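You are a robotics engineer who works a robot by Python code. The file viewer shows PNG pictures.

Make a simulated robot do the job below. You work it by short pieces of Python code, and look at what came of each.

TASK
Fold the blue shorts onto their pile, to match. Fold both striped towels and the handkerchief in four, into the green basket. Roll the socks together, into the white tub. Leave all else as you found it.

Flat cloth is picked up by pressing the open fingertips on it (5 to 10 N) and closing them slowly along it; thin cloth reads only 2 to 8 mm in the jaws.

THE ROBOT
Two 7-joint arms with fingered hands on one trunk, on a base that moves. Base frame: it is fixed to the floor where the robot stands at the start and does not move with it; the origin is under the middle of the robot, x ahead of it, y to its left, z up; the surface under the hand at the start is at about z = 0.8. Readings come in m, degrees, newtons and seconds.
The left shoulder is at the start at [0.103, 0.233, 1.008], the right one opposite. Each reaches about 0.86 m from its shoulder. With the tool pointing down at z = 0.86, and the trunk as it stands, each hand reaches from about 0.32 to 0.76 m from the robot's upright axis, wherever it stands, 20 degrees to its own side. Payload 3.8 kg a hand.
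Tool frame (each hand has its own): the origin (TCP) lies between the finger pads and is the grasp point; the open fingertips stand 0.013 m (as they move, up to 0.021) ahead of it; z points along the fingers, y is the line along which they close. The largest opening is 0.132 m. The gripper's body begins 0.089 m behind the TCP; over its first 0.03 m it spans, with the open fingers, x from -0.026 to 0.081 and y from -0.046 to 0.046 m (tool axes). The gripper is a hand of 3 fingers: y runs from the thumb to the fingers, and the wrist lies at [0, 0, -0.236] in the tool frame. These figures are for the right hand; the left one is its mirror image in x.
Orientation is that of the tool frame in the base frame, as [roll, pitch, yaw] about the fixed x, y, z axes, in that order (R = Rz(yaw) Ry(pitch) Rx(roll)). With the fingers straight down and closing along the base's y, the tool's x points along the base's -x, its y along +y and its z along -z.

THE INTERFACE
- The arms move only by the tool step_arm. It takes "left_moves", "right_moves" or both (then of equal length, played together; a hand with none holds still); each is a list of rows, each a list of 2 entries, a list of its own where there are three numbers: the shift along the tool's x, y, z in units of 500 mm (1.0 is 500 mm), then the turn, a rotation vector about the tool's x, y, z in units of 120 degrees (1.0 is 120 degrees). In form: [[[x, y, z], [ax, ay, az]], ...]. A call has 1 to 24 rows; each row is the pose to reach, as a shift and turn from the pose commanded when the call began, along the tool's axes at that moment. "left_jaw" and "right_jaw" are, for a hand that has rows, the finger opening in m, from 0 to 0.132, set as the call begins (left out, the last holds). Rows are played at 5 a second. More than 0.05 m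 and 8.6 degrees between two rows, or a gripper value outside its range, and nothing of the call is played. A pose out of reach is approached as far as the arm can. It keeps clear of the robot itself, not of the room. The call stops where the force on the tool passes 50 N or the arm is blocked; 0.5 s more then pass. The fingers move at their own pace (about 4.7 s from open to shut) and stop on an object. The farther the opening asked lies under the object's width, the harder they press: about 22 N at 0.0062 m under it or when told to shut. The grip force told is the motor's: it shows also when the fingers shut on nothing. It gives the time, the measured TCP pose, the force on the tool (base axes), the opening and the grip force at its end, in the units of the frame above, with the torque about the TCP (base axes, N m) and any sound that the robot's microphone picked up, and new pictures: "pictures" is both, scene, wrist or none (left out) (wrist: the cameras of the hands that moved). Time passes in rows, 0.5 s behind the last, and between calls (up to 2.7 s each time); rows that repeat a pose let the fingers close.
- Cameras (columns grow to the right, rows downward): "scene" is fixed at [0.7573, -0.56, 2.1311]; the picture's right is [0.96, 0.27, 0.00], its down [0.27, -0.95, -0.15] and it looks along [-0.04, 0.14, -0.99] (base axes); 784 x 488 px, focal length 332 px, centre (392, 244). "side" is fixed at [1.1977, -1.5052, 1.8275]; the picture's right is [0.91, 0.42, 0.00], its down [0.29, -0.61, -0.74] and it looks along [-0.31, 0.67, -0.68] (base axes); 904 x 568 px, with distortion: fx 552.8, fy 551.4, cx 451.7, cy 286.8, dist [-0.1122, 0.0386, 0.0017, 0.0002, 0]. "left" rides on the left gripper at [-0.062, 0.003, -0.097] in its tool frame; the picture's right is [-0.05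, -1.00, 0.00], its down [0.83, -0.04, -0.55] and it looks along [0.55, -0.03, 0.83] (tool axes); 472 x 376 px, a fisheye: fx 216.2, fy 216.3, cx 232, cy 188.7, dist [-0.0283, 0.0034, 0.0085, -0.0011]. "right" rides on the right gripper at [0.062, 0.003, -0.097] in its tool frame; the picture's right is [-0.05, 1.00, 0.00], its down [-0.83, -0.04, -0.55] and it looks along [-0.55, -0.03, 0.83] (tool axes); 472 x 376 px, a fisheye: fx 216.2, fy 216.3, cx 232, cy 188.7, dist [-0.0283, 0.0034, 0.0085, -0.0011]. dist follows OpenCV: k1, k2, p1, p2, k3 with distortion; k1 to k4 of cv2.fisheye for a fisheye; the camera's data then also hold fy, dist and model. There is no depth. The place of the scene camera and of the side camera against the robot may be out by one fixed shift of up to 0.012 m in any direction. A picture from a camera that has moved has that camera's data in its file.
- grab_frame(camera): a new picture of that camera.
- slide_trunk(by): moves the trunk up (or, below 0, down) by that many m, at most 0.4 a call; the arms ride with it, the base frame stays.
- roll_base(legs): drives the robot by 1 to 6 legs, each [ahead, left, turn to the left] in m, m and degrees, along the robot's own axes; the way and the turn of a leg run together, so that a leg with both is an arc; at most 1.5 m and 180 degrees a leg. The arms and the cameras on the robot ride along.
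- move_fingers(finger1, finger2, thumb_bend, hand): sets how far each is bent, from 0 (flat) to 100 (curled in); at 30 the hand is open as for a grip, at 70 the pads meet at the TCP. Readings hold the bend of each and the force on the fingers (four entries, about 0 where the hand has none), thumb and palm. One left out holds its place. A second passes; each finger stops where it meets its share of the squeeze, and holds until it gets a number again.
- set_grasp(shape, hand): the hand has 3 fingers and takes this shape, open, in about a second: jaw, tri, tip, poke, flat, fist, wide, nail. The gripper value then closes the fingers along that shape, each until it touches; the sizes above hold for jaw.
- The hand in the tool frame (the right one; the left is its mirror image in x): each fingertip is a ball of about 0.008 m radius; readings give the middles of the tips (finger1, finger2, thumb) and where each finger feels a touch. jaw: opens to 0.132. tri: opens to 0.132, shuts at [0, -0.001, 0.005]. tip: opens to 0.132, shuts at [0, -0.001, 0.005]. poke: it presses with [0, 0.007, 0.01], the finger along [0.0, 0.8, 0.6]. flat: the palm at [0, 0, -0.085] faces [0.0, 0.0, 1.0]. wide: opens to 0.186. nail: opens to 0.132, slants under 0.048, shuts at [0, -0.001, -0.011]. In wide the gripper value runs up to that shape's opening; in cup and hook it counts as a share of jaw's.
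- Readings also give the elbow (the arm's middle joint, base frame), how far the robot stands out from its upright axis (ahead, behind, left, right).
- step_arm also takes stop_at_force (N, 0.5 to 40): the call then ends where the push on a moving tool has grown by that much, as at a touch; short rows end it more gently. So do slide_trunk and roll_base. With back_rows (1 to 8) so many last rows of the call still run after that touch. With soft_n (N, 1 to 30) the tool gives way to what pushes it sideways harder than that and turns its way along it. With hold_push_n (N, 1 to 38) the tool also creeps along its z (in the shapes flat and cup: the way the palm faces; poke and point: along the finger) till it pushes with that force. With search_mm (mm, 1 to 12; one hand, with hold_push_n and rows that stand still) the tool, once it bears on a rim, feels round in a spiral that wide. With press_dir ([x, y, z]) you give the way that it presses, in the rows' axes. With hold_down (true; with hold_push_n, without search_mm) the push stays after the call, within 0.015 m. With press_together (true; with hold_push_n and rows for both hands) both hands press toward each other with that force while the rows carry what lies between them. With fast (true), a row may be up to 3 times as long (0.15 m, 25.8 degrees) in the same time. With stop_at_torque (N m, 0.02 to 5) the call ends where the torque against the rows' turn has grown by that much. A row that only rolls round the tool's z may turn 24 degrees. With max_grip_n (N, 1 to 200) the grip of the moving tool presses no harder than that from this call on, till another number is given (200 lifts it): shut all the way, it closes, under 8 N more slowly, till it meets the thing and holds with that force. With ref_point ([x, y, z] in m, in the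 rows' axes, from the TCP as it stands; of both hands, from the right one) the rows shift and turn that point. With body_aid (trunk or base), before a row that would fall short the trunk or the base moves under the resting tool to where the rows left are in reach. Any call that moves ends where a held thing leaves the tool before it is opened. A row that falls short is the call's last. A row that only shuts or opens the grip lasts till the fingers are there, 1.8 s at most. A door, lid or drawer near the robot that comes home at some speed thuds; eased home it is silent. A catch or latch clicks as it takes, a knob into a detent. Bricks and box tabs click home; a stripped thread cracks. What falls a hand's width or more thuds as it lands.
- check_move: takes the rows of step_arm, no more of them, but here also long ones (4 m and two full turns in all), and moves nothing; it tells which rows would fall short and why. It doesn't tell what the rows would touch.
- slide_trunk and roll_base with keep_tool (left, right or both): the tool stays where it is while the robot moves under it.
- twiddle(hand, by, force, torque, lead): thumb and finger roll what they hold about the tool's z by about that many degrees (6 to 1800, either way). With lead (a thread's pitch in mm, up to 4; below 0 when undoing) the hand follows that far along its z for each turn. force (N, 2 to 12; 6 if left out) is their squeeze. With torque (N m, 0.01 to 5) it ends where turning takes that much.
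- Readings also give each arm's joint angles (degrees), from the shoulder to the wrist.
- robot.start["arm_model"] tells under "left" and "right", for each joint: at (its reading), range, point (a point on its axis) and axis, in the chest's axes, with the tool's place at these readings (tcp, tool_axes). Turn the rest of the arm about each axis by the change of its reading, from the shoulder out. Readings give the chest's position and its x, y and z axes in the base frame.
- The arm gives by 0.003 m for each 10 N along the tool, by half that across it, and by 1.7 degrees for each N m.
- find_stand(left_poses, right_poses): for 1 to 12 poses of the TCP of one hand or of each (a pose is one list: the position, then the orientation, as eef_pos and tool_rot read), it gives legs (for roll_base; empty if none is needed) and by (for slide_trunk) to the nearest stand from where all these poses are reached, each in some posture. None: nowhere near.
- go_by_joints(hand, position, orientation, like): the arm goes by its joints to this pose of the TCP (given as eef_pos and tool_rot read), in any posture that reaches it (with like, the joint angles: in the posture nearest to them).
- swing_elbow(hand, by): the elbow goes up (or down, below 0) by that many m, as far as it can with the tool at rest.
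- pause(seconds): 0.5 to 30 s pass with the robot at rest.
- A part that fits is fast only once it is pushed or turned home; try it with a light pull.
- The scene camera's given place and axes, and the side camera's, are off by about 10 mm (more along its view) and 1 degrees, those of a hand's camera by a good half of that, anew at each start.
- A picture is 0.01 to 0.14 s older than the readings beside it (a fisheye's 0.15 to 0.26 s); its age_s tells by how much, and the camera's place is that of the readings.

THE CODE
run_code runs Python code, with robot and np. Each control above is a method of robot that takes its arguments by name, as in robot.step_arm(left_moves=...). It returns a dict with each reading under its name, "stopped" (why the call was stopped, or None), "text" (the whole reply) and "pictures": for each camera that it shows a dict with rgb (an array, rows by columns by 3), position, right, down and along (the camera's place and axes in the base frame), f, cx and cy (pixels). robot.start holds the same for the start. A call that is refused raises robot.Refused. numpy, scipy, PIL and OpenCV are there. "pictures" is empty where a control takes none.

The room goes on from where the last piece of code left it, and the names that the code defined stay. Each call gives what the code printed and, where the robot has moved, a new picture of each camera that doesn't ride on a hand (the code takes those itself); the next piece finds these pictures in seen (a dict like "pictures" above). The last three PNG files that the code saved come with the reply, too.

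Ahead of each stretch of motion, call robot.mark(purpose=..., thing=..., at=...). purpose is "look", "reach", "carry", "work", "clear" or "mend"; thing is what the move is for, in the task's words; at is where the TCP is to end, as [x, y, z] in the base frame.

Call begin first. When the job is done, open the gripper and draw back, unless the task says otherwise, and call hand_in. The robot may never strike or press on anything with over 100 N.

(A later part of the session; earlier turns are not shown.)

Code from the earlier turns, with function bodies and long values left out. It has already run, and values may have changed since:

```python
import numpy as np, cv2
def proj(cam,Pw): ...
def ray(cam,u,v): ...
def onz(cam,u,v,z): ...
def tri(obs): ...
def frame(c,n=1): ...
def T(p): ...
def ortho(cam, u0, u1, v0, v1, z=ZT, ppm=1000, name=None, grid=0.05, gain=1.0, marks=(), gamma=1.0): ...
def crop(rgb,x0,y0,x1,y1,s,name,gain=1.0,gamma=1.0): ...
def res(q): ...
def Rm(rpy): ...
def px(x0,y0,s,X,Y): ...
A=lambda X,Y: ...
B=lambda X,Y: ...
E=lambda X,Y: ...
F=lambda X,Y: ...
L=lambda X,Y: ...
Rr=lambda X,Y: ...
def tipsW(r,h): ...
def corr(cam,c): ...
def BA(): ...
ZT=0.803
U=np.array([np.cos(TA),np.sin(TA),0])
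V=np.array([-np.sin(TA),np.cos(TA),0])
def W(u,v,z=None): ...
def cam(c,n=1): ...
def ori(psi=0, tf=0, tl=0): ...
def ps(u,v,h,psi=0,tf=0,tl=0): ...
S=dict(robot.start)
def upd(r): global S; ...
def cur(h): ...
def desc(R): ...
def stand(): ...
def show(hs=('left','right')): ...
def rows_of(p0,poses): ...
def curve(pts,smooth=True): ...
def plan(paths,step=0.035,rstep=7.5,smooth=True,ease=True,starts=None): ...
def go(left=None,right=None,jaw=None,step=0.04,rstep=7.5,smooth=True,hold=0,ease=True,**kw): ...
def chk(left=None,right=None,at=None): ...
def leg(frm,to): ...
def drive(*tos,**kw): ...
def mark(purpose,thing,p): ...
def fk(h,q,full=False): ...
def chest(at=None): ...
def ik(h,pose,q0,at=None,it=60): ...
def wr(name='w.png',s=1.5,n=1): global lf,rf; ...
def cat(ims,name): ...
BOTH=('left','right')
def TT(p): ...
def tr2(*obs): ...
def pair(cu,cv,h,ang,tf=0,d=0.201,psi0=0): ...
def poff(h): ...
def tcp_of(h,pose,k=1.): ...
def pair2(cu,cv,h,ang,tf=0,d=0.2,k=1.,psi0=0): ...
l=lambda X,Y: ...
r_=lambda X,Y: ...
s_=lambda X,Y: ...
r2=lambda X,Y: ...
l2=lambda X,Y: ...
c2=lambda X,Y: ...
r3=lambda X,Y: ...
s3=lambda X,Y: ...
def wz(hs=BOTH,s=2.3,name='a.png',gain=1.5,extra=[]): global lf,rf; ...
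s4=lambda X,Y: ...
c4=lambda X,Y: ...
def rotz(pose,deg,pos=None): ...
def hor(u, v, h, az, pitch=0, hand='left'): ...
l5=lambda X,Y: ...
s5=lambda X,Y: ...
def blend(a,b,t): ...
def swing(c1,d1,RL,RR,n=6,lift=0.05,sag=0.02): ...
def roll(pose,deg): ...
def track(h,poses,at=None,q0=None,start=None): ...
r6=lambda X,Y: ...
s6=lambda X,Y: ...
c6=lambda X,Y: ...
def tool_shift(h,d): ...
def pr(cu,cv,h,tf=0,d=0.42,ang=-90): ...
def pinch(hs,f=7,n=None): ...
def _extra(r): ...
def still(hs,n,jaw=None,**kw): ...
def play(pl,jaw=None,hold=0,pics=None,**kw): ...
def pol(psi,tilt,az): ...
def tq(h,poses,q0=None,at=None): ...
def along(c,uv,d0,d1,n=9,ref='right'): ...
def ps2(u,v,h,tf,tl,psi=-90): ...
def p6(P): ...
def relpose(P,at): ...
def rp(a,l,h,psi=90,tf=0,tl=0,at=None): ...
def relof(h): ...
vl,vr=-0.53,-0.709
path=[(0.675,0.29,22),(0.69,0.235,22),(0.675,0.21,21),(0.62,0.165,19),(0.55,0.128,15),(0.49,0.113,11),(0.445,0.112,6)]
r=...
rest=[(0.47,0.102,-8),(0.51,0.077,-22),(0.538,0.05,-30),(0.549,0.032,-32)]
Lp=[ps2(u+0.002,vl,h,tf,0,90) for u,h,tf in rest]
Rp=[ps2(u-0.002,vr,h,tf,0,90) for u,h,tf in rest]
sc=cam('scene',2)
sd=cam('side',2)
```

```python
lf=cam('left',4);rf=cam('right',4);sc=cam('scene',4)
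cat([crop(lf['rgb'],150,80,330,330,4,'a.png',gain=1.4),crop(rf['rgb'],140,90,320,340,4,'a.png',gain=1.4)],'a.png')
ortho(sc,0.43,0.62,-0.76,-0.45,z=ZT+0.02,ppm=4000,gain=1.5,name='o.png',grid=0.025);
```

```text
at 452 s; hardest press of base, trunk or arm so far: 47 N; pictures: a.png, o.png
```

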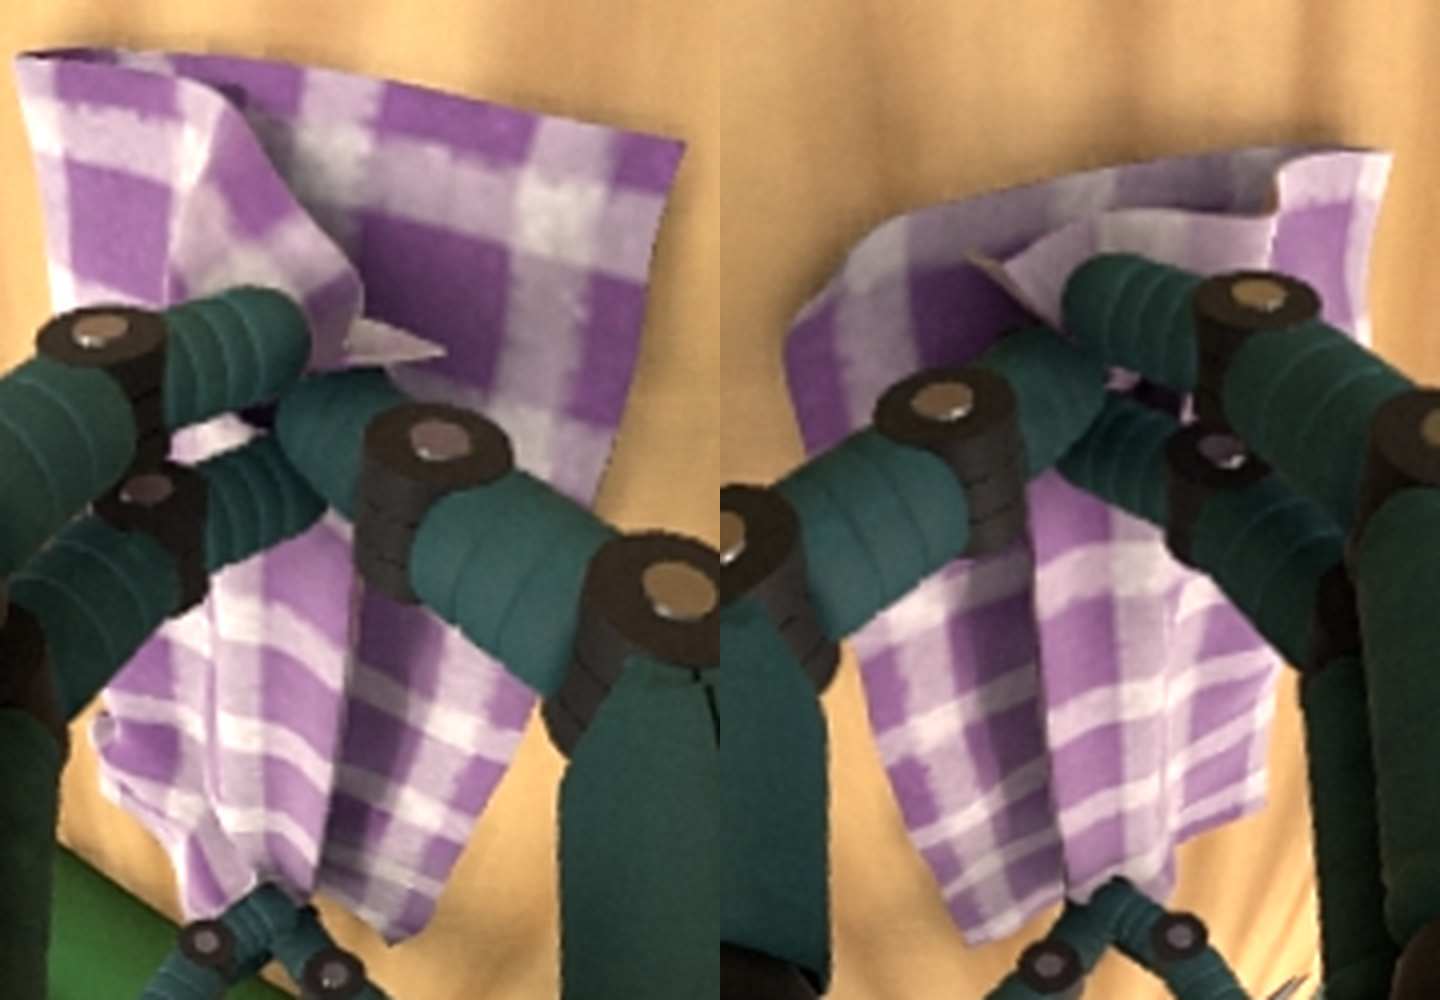

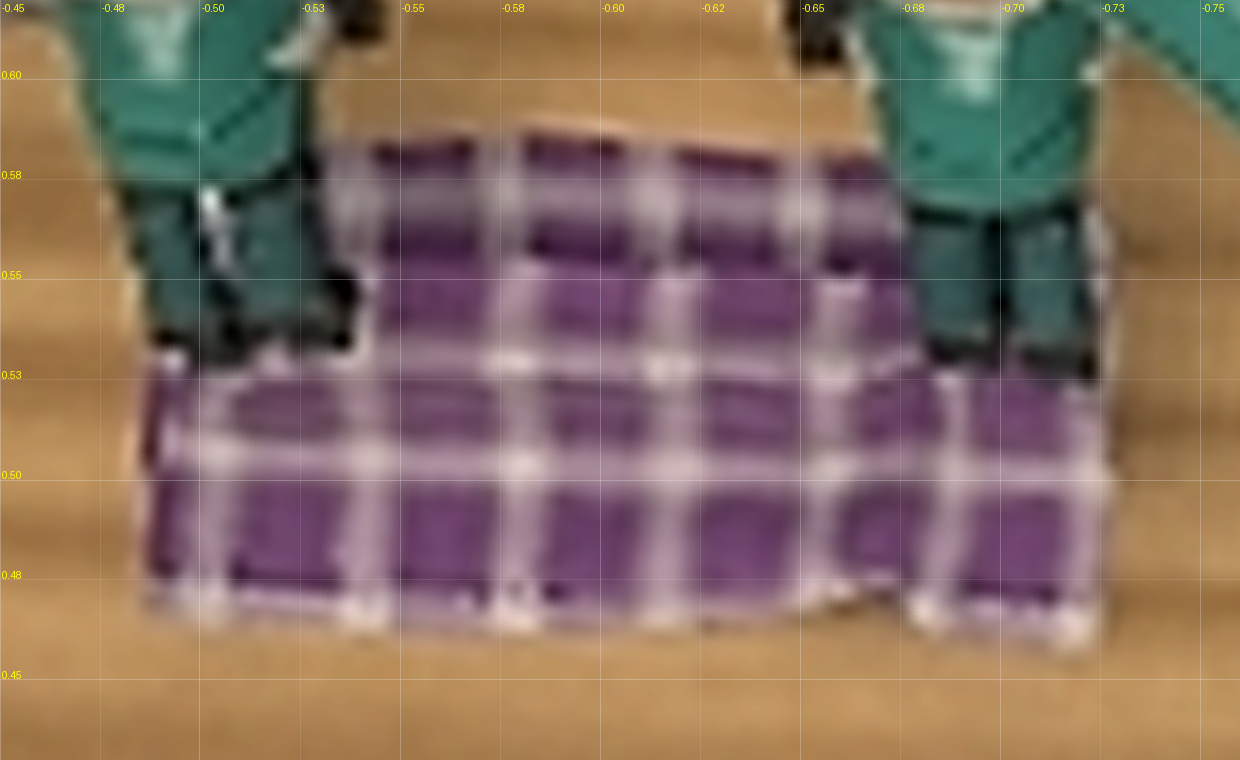

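```python
go(left=ps2(0.549,vl,0.024,-12,0,90),right=ps2(0.545,vr,0.024,-12,0,90),step=0.01,rstep=6)
mark('clear','handkerchief',ps(0.58,vr,0.09))
still(BOTH,6,jaw=0.042)
go(left=[ps2(0.556,vl,0.04,-10,0,90),ps2(0.585,vl+0.02,0.10,0,0,90)],right=[ps2(0.552,vr,0.04,-10,0,90),ps2(0.58,vr-0.01,0.10,0,0,90)],step=0.02)
show()
wr()
sc=cam('scene',2);sd=cam('side',2)
cat([ortho(lf,0.42,0.64,-0.78,-0.44,ppm=2200,gain=1.3),ortho(rf,0.42,0.64,-0.78,-0.44,ppm=2200,gain=1.3)],'o.png')
```

```text
L [ 0.5853 -0.5097  0.0997] [90.1  0.1 -0.1] F [-0.4 -0.  -0.3] w 0.0432 g 0.1 q [ 80  55 -66 101 -96  89  62]
R [ 0.5801 -0.7191  0.0998] [90.  -0.  -0.4] F [ 0.4 -0.5 -0.1] w 0.0418 g 0.0 q [  91   37  -74   91   86  -87 -107]
t 457.4 stand [ 0.11  -0.682 -0.05 ] stopped None
at 457 s; hardest press of base, trunk or arm so far: 47 N; pictures: scene, side, w.png, o.png
```

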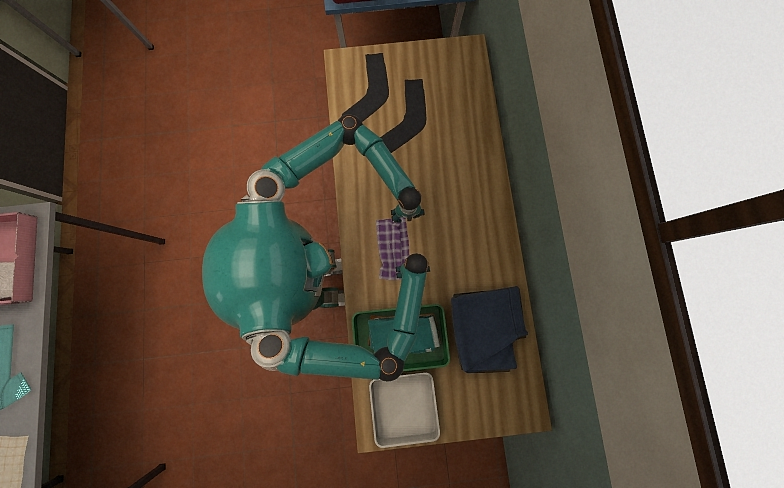

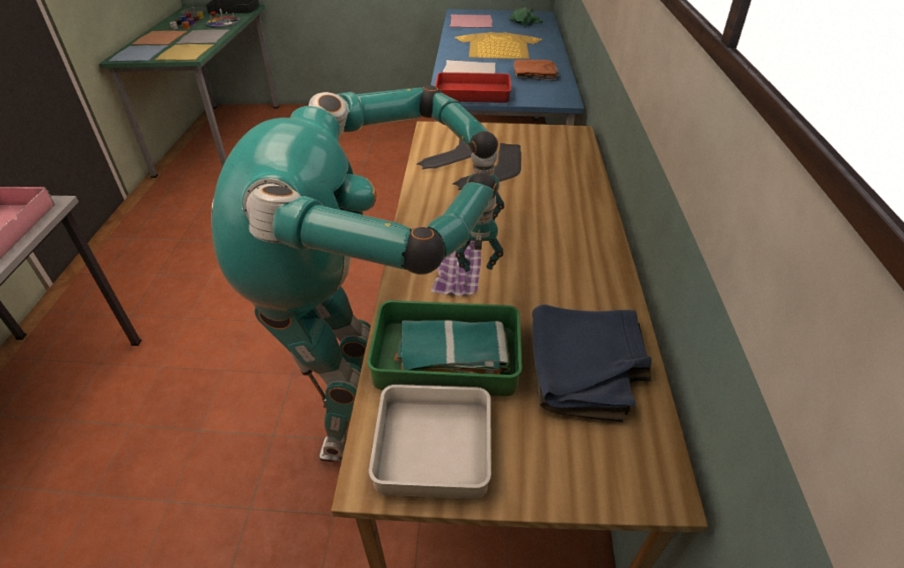

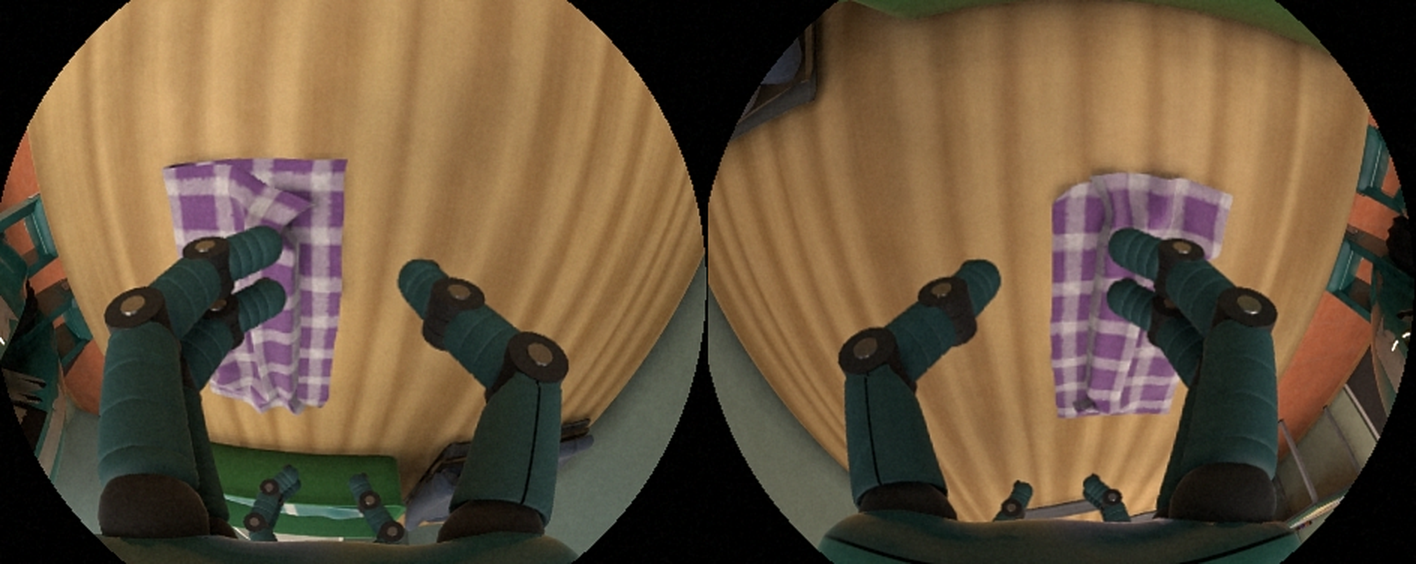

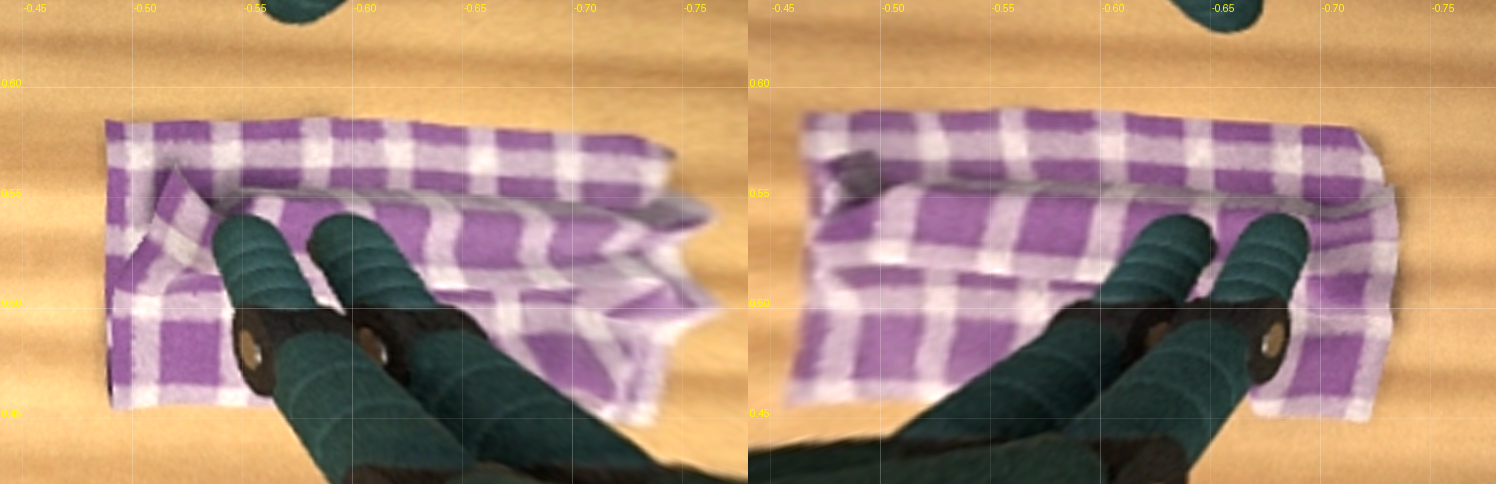

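```python
lf=cam('left',4);rf=cam('right',4);sc=cam('scene',4);sd=cam('side',4)
cat([crop(lf['rgb'],100,95,240,290,5,'a.png',gain=1.3),crop(rf['rgb'],220,100,360,295,5,'a.png',gain=1.3)],'a.png')
cat([ortho(sc,0.43,0.62,-0.76,-0.45,z=ZT+0.005,ppm=3000,gain=1.5,grid=0.025),crop(sd['rgb'],425,240,490,305,9,'o.png',gain=1.3)],'o.png')
```

```text
at 457 s; hardest press of base, trunk or arm so far: 47 N; pictures: a.png, o.png
```

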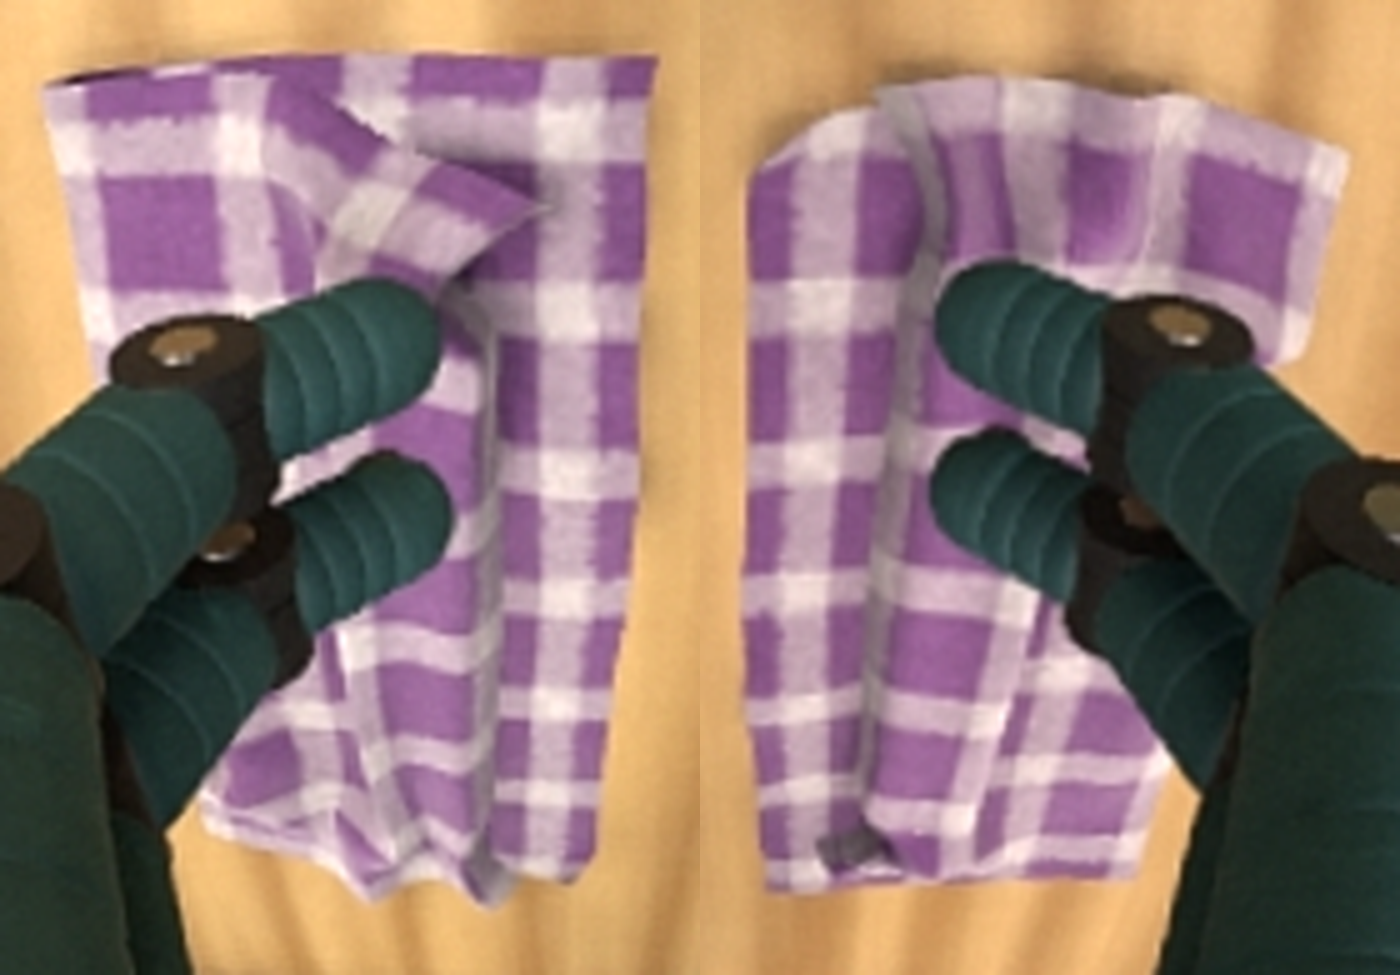

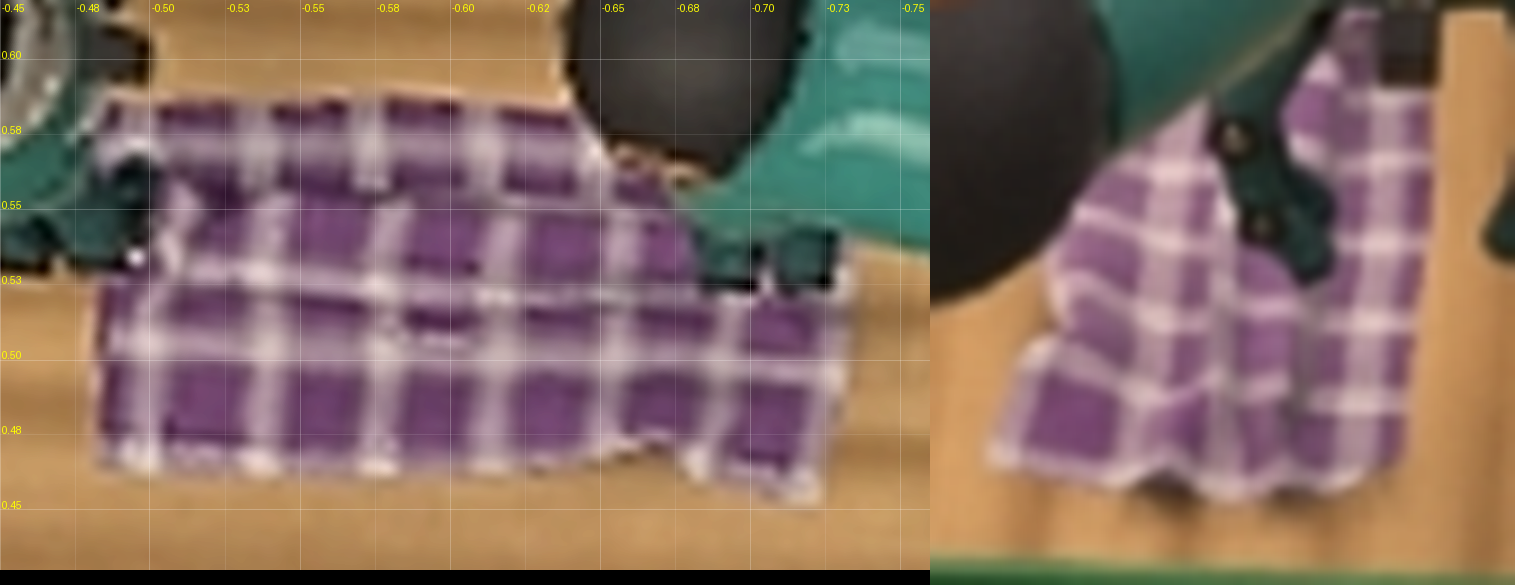

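```python
print([k for k in S if 'finger' in k or 'touch' in k]); print(S['left_fingertips'],S['right_fingertips'])
PL=ps(0.527,-0.547,0.04,135);PR=ps(0.511,-0.703,0.04,90)
mark('mend','handkerchief',ps(0.511,-0.703,0.014))
go(left=PL,right=PR,jaw={'left':0.054,'right':0.046},step=0.03)
show()
lf=cam('left',3);rf=cam('right',3)
cat([ortho(lf,0.44,0.61,-0.63,-0.46,z=ZT+0.008,ppm=4200,gain=1.3,grid=0.025,marks=[TT(t) for t in tipsW(S,'left')]),ortho(rf,0.44,0.61,-0.77,-0.60,z=ZT+0.004,ppm=4200,gain=1.3,grid=0.025,marks=[TT(t) for t in tipsW(S,'right')])],'o.png')
wz(gain=1.3)
print([TT(t).round(4) for h in BOTH for t in tipsW(S,h)])
```

```text
['left_finger_force', 'left_finger forces', 'left_fingertips', 'right_finger_force', 'right_finger forces', 'right_fingertips', 'left_touch']
[[-0.0116, 0.028, 0.005], [0.0119, 0.03, 0.005], [-0.0001, -0.0299, 0.0037]] [[0.0117, 0.0287, 0.0051], [-0.0117, 0.0289, 0.0054], [0.0001, -0.0298, 0.0035]]
L [ 0.5264 -0.5469  0.0394] [134.6   0.    0.3] F [-0.5  0.3 -0.6] w 0.0541 g 0.0 q [  73   51  -68  110 -105   86  118]
R [ 0.5103 -0.7022  0.0399] [90.   0.1 -0. ] F [ 1.  -0.5 -0.1] w 0.0456 g 0.2 q [ 85  35 -78 103  78 -83 -94]
t 459.3 stand [ 0.11  -0.682 -0.05 ] stopped None
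[array([ 0.4934, -0.5634,  0.0344]), array([ 0.5102, -0.5802,  0.0347]), array([ 0.5523, -0.521 ,  0.0354]), array([ 0.4792, -0.7139,  0.0357]), array([ 0.4799, -0.6906,  0.0347]), array([ 0.5425, -0.7021,  0.0363])]
at 459 s; hardest press of base, trunk or arm so far: 47 N; pictures: scene, side, o.png, a.png
```

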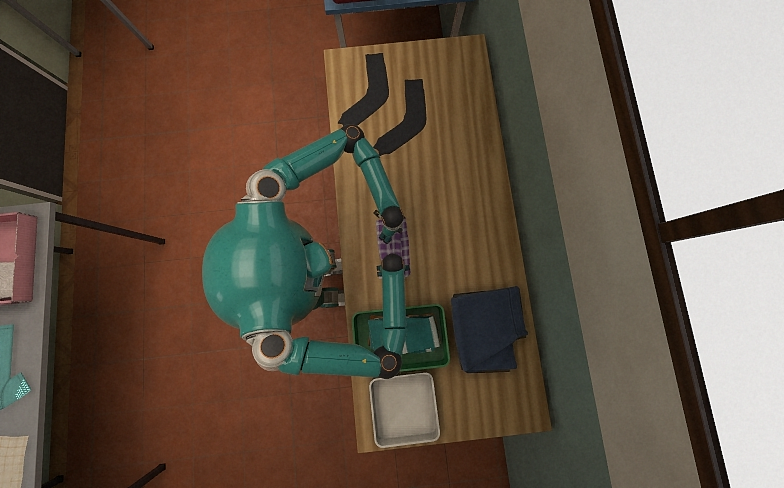

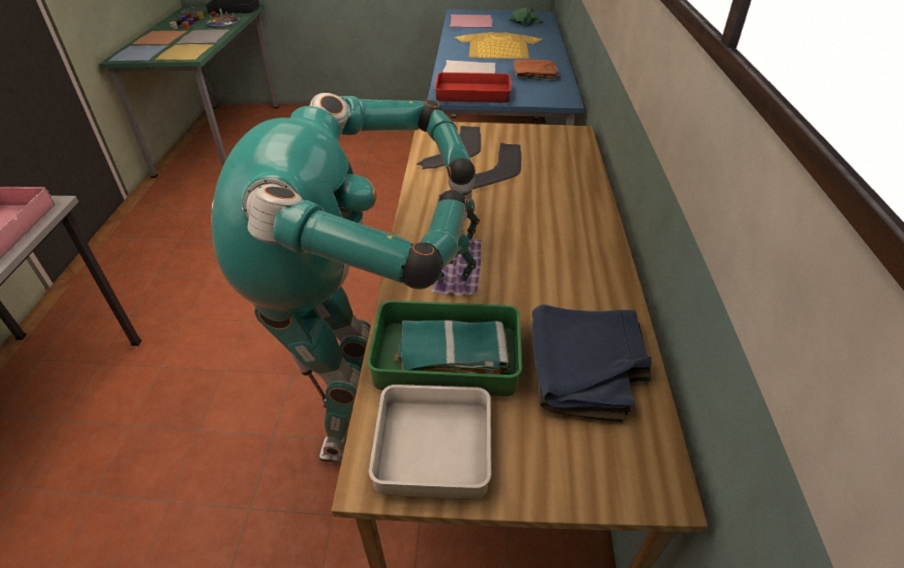

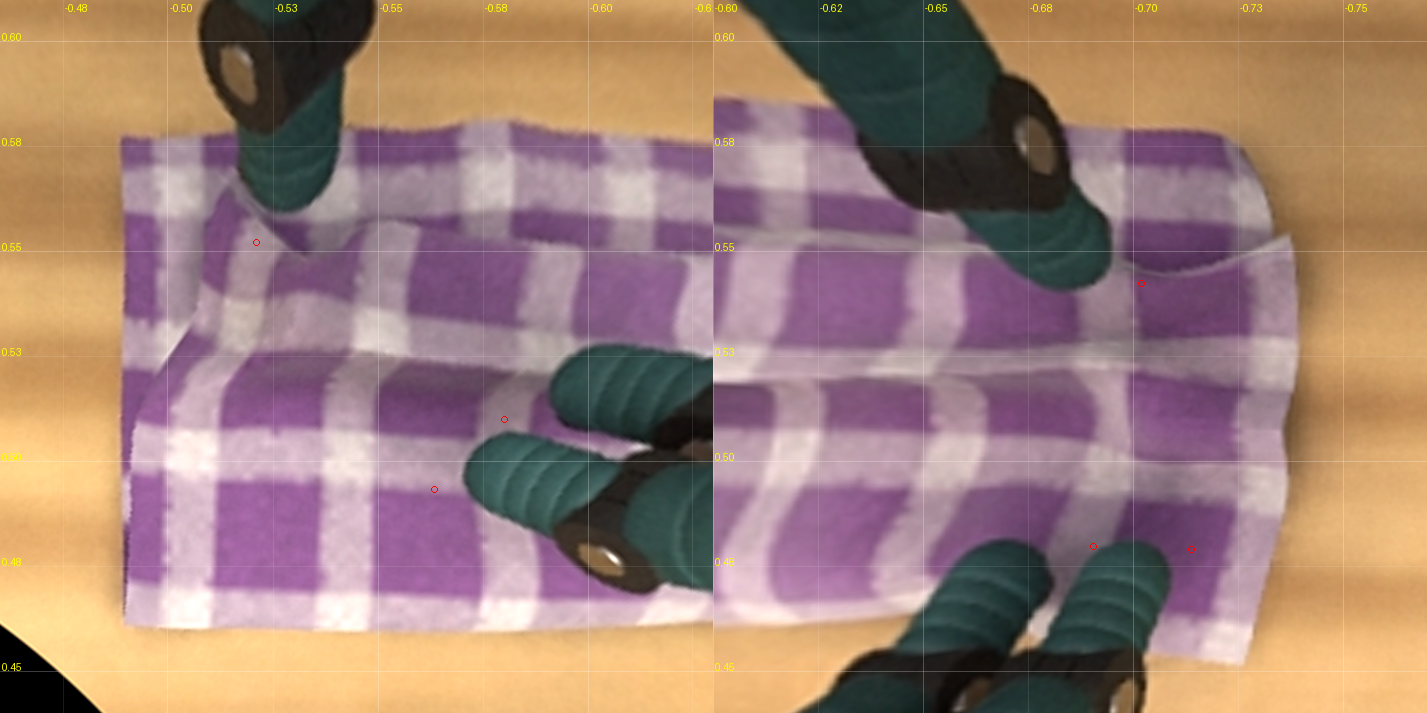

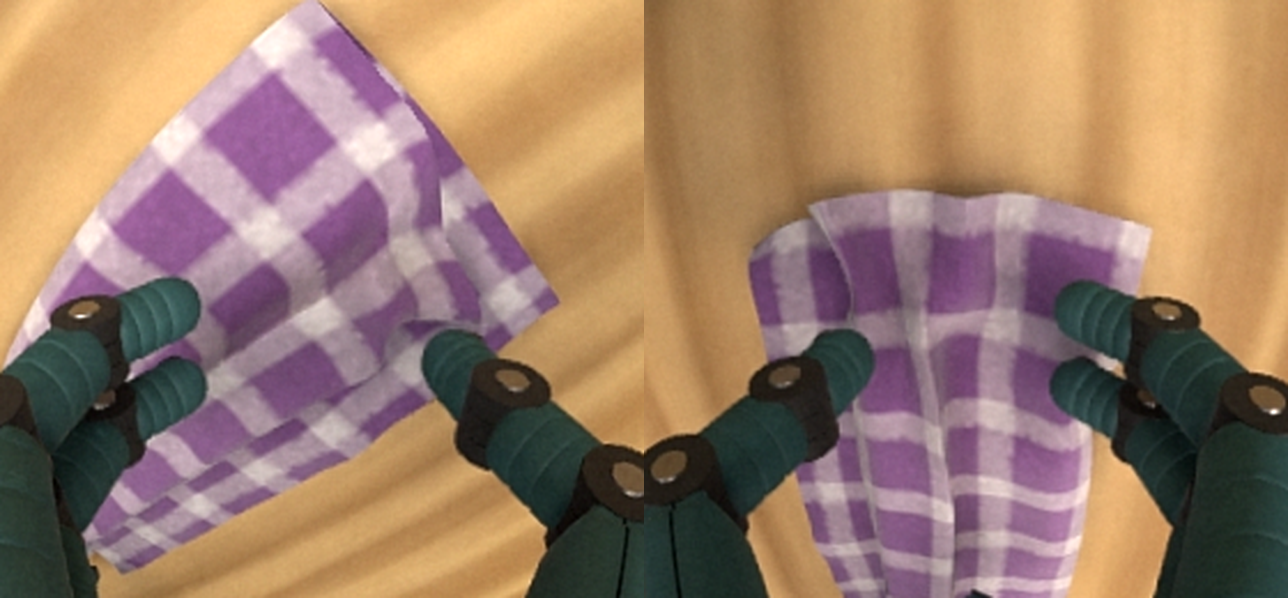

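```python
eL=np.array([np.cos(np.radians(45)),np.sin(np.radians(45))]);eR=np.array([np.cos(np.radians(-15)),np.sin(np.radians(-15))])
tL=np.array([0.546,-0.519])-0.0365*eL; tR=np.array([0.541,-0.726])-0.032*eR
oL=(135,-0.9,-0.9);oR=(75,-1.3,0.35)
go(left=[ps(*(tL+0.002*eL),0.036,*oL),ps(*tL,0.02,*oL)],right=[ps(*(tR+0.005*eR),0.036,*oR),ps(*tR,0.02,*oR)],step=0.012)
for k in range(2):
    still(BOTH,5 if k==0 else 3,hold_push_n=4)
    if all(S[h+'_force'][2]>2.2 for h in BOTH): break
show();print(S['left_finger forces'],S['right_finger forces'])
lf=cam('left',3);rf=cam('right',3)
cat([ortho(lf,0.44,0.61,-0.63,-0.46,z=ZT+0.003,ppm=4200,gain=1.3,grid=0.025,marks=[TT(t) for t in tipsW(S,'left')]),ortho(rf,0.44,0.61,-0.77,-0.60,z=ZT+0.003,ppm=4200,gain=1.3,grid=0.025,marks=[TT(t) for t in tipsW(S,'right')])],'o.png')
```

```text
L [ 0.5203 -0.5449  0.0122] [135.2  -0.7  -0.7] F [-0.4  0.3  5.4] w 0.0537 g 0.1 q [  70   51  -69  109 -107   84  118]
R [ 0.5103 -0.7174  0.0153] [75.2 -1.1  0.4] F [ 0.1 -0.6  4.7] w 0.0449 g 0.1 q [ 81  36 -78 102  76 -82 -82]
t 463.1 stand [ 0.11  -0.682 -0.05 ] stopped None
[0.0, 0.1, 0.0, 0.0, 0.1, 0.0] [0.1, 0.0, 0.0, 0.1, 0.1, 0.0]
at 463 s; hardest press of base, trunk or arm so far: 47 N; pictures: scene, side, o.png
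```

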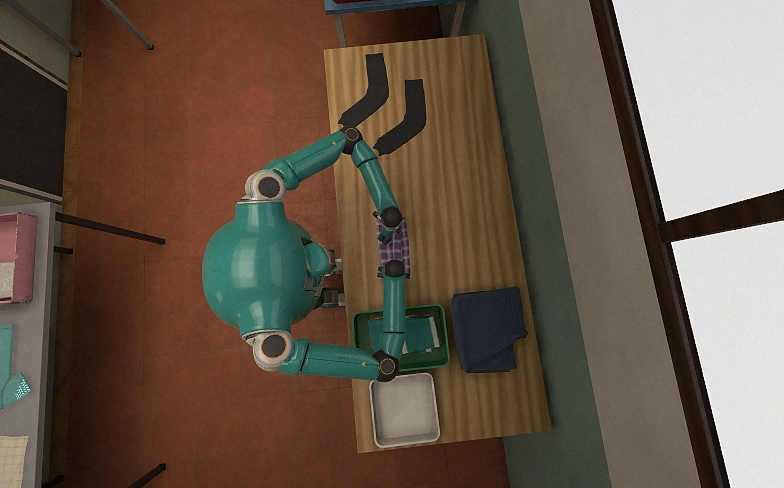

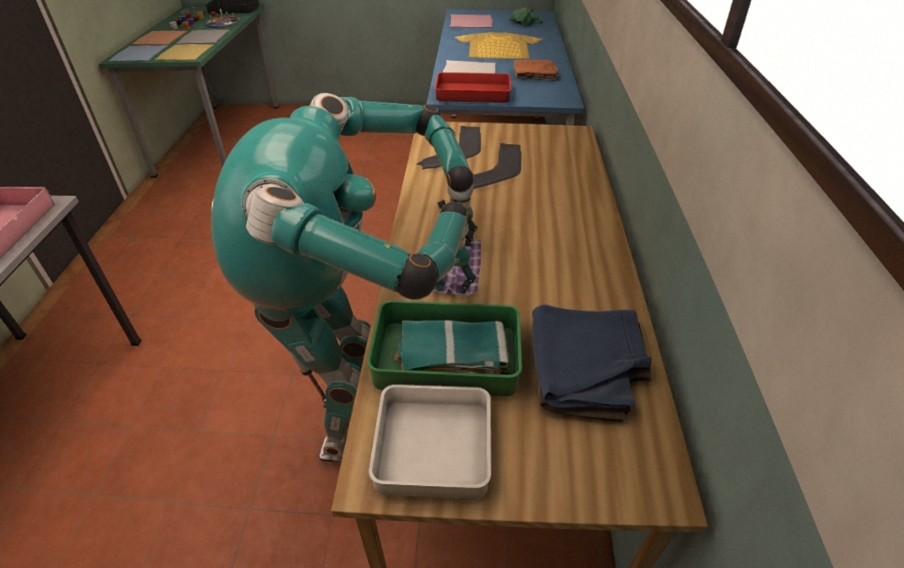

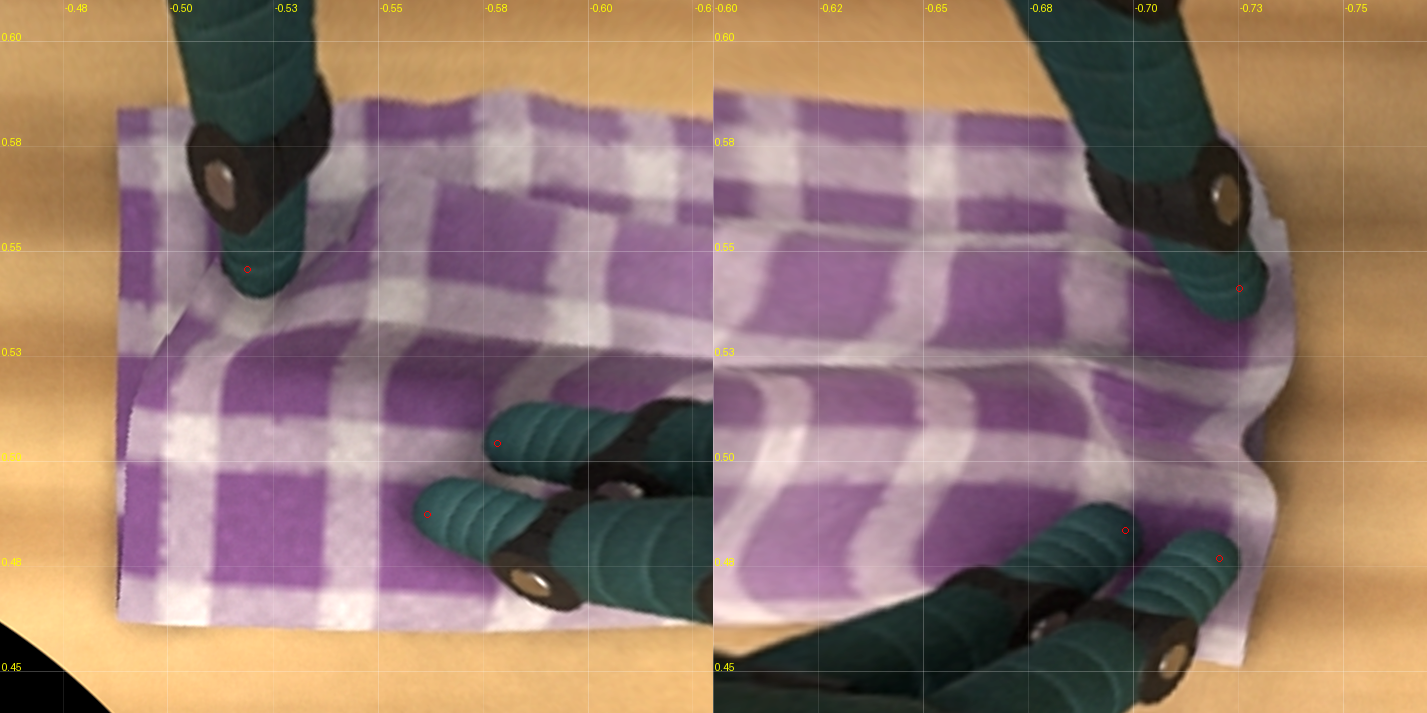

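```python
n=6;a={}
for h,e,d in(('left',eL,0.016),('right',eR,0.014)):
    p,R=cur(h); dv=R.T@(U*e[0]+V*e[1])*d; dv[2]=0
    a[h+'_moves']=[[list(map(float,dv*min(1,(i+1)/5)/0.5)),[0,0,0]] for i in range(n+1)]
r=upd(robot.step_arm(**a,left_jaw=0.086,right_jaw=0.073,hold_push_n=3.5)); print(r['stopped'])
show()
lf=cam('left',3);rf=cam('right',3)
cat([ortho(lf,0.44,0.61,-0.63,-0.46,z=ZT+0.003,ppm=4200,gain=1.3,grid=0.025,marks=[TT(t) for t in tipsW(S,'left')]),ortho(rf,0.44,0.61,-0.77,-0.60,z=ZT+0.003,ppm=4200,gain=1.3,grid=0.025,marks=[TT(t) for t in tipsW(S,'right')])],'o.png')
wz(gain=1.3)
```

```text
None
L [ 0.5329 -0.5331  0.0116] [135.4  -0.5  -0.5] F [0.5 1.1 5. ] w 0.0864 g 0.1 q [  70   52  -69  107 -106   83  115]
R [ 0.524  -0.7214  0.0134] [75.2 -1.4  0.5] F [-0.9 -1.2  7. ] w 0.0394 g 1.9 q [ 81  36 -78  99  77 -81 -85]
t 465.0 stand [ 0.11  -0.682 -0.05 ] stopped None
at 465 s; hardest press of base, trunk or arm so far: 47 N; pictures: scene, side, o.png, a.png
```

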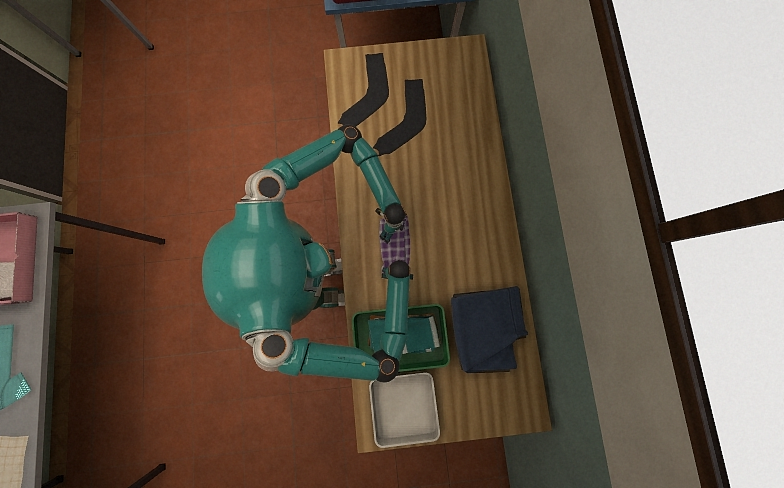

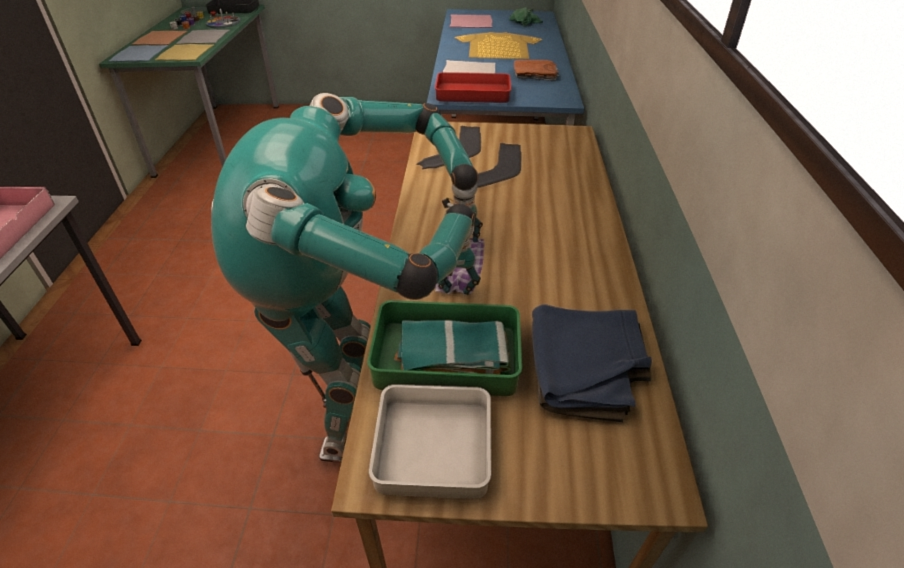

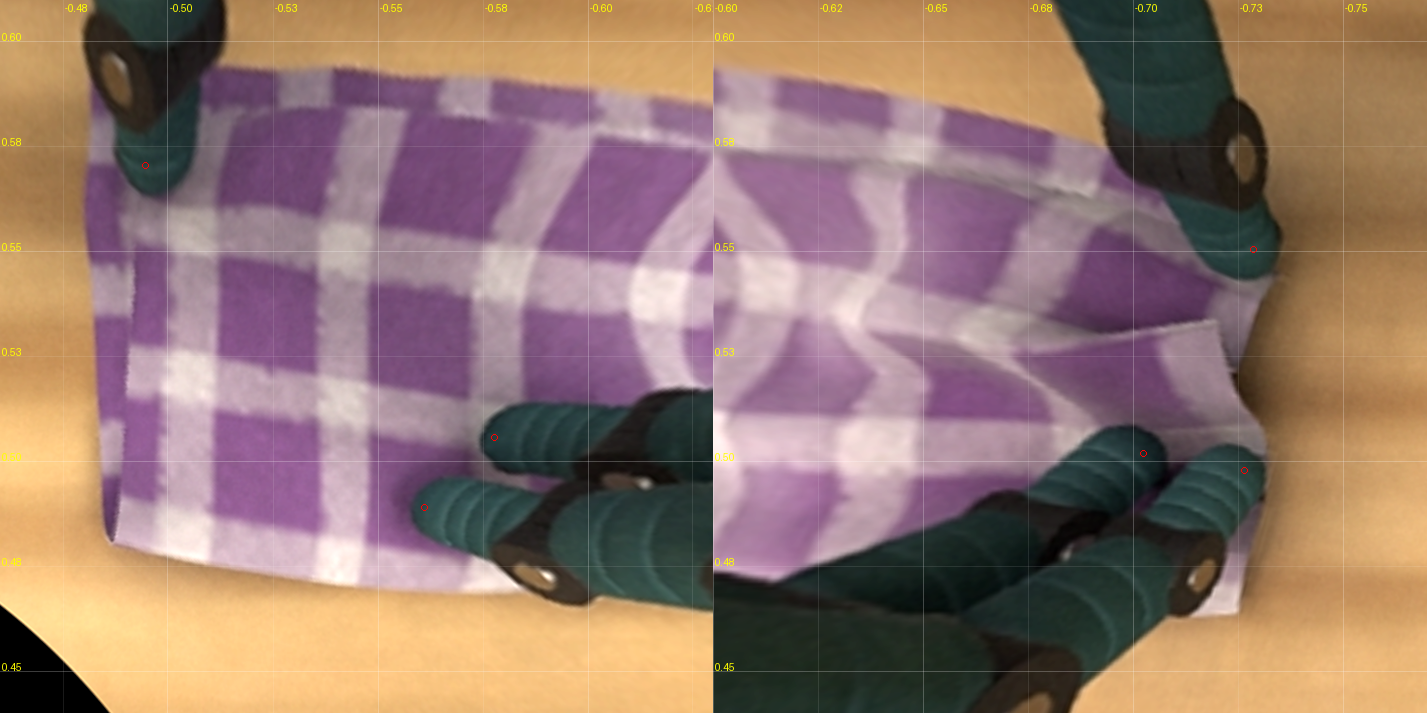

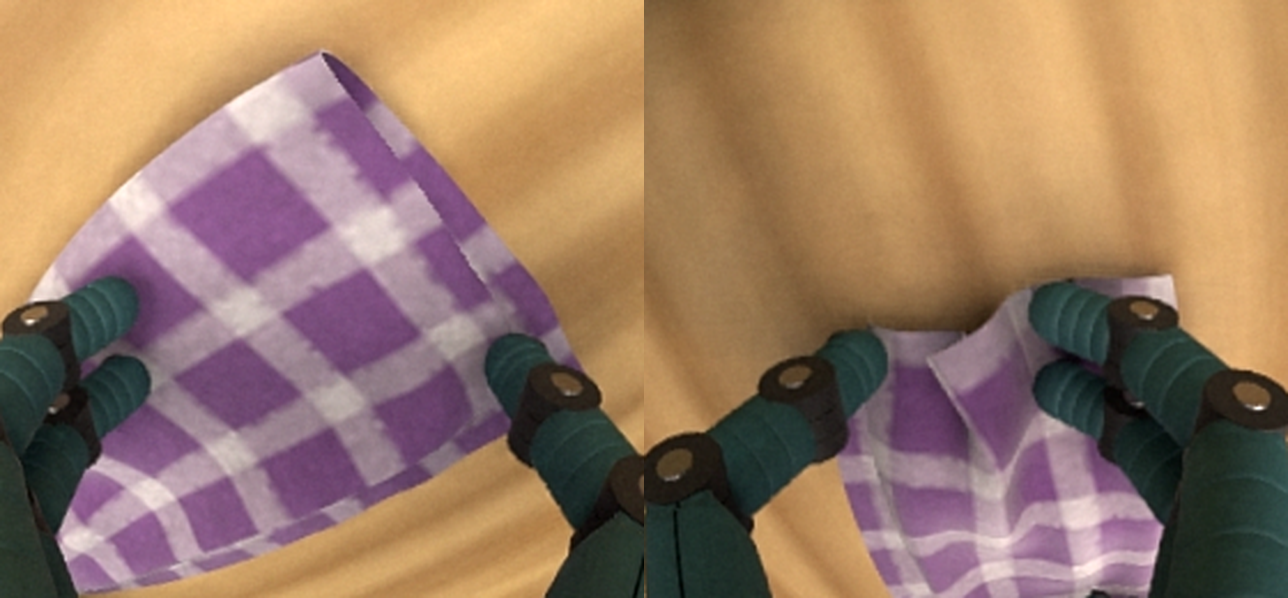

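```python
print(S['text'][:2500])
```

```text
clock: 465.0
left_eef_pos: [0.6915, -0.3001, 0.8146]
left_tool_rot: [179.3, 0.0, -23.1]
left_force: [0.1, 1.2, 5.0]
left_mean force: [-0.38, 0.47, 4.99]
left_torque: [0.33, -0.17, 0.02]
left_gripper_width: 0.0864
left_finger_force: 0.1
left_shape: jaw
left_bend: [44.0, 44.0, 43.0]
left_finger forces: [0.1, 0.0, 0.0, 0.0, 0.1, 0.1]
left_fingertips: [[-0.0115, 0.0507, 0.005], [0.012, 0.0507, 0.0046], [-0.0001, -0.0539, 0.004]]
left_joint angles: [70.0, 51.5, -69.1, 107.0, -106.4, 83.3, 114.9]
left_elbow: [0.475, -0.097, 1.0931]
right_eef_pos: [0.7523, -0.4785, 0.8164]
right_tool_rot: [178.5, 0.1, -83.3]
right_force: [-0.4, -1.5, 7.0]
right_mean force: [0.22, -0.51, 3.65]
right_torque: [0.07, 0.1, -0.02]
right_gripper_width: 0.0394
right_finger_force: 1.9
right_shape: jaw
right_bend: [60.0, 59.0, 57.0]
right_finger forces: [0.0, 0.0, 0.0, 0.0, 1.8, 0.0]
right_fingertips: [[0.0117, 0.0236, 0.005], [-0.0127, 0.0259, 0.0046], [0.0002, -0.0276, 0.0035]]
right_touch: [-, -, [-0.0018, -0.0315, 0.0133]]
right_joint angles: [80.8, 36.4, -77.9, 99.4, 76.9, -81.2, -85.4]
right_elbow: [0.7889, -0.771, 1.1041]
left joints allow a turn about the tool's z of: [290.0, -60.0]
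right joints allow a turn about the tool's z of: [270.0, -90.0]
trunk travel left (down, up): [-0.468, 0.014]
robot x, y, heading: [0.3531, -0.594, 21.5]
stands out: [0.48, 0.28, 0.48, 0.39]
chest position: [0.349, -0.5938, 1.1724]
chest axes: [[0.9145, 0.3591, -0.1865], [-0.3655, 0.9308, 0.0001], [0.1736, 0.0681, 0.9824]]
hardest press of base, trunk or arm so far: 47 N
stops so far: 2
at 465 s; hardest press of base, trunk or arm so far: 47 N; pictures: none, as the robot has not moved
```

```python
r=still(['right'],8,jaw=0.076,hold_push_n=2.5); print(r['stopped'])
show();print(S['right_fingertips'],S['right_finger forces'])
lf=cam('left',3);rf=cam('right',3)
cat([ortho(lf,0.44,0.61,-0.63,-0.46,z=ZT+0.003,ppm=4200,gain=1.3,grid=0.025,marks=[TT(t) for t in tipsW(S,'left')]),ortho(rf,0.44,0.61,-0.77,-0.60,z=ZT+0.003,ppm=4200,gain=1.3,grid=0.025,marks=[TT(t) for t in tipsW(S,'right')])],'o.png')
wz(gain=1.3)
```

```text
None
L [ 0.5321 -0.5339  0.0117] [135.4  -0.6  -0.6] F [-0.5  0.3  4.7] w 0.085 g 0.1 q [  70   52  -69  107 -106   83  115]
R [ 0.5235 -0.7212  0.0139] [75.3 -1.5  0.5] F [-0.8 -0.7  4.8] w 0.0418 g 0.8 q [ 81  36 -78  99  77 -81 -86]
t 468.0 stand [ 0.11  -0.682 -0.05 ] stopped None
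[[0.0122, 0.0291, 0.0049], [-0.0115, 0.0303, 0.005], [-0.0006, -0.0285, 0.0042]] [0.0, 0.0, 0.1, 0.0, 0.9, 0.0]
at 468 s; hardest press of base, trunk or arm so far: 47 N; pictures: scene, side, o.png, a.png
```

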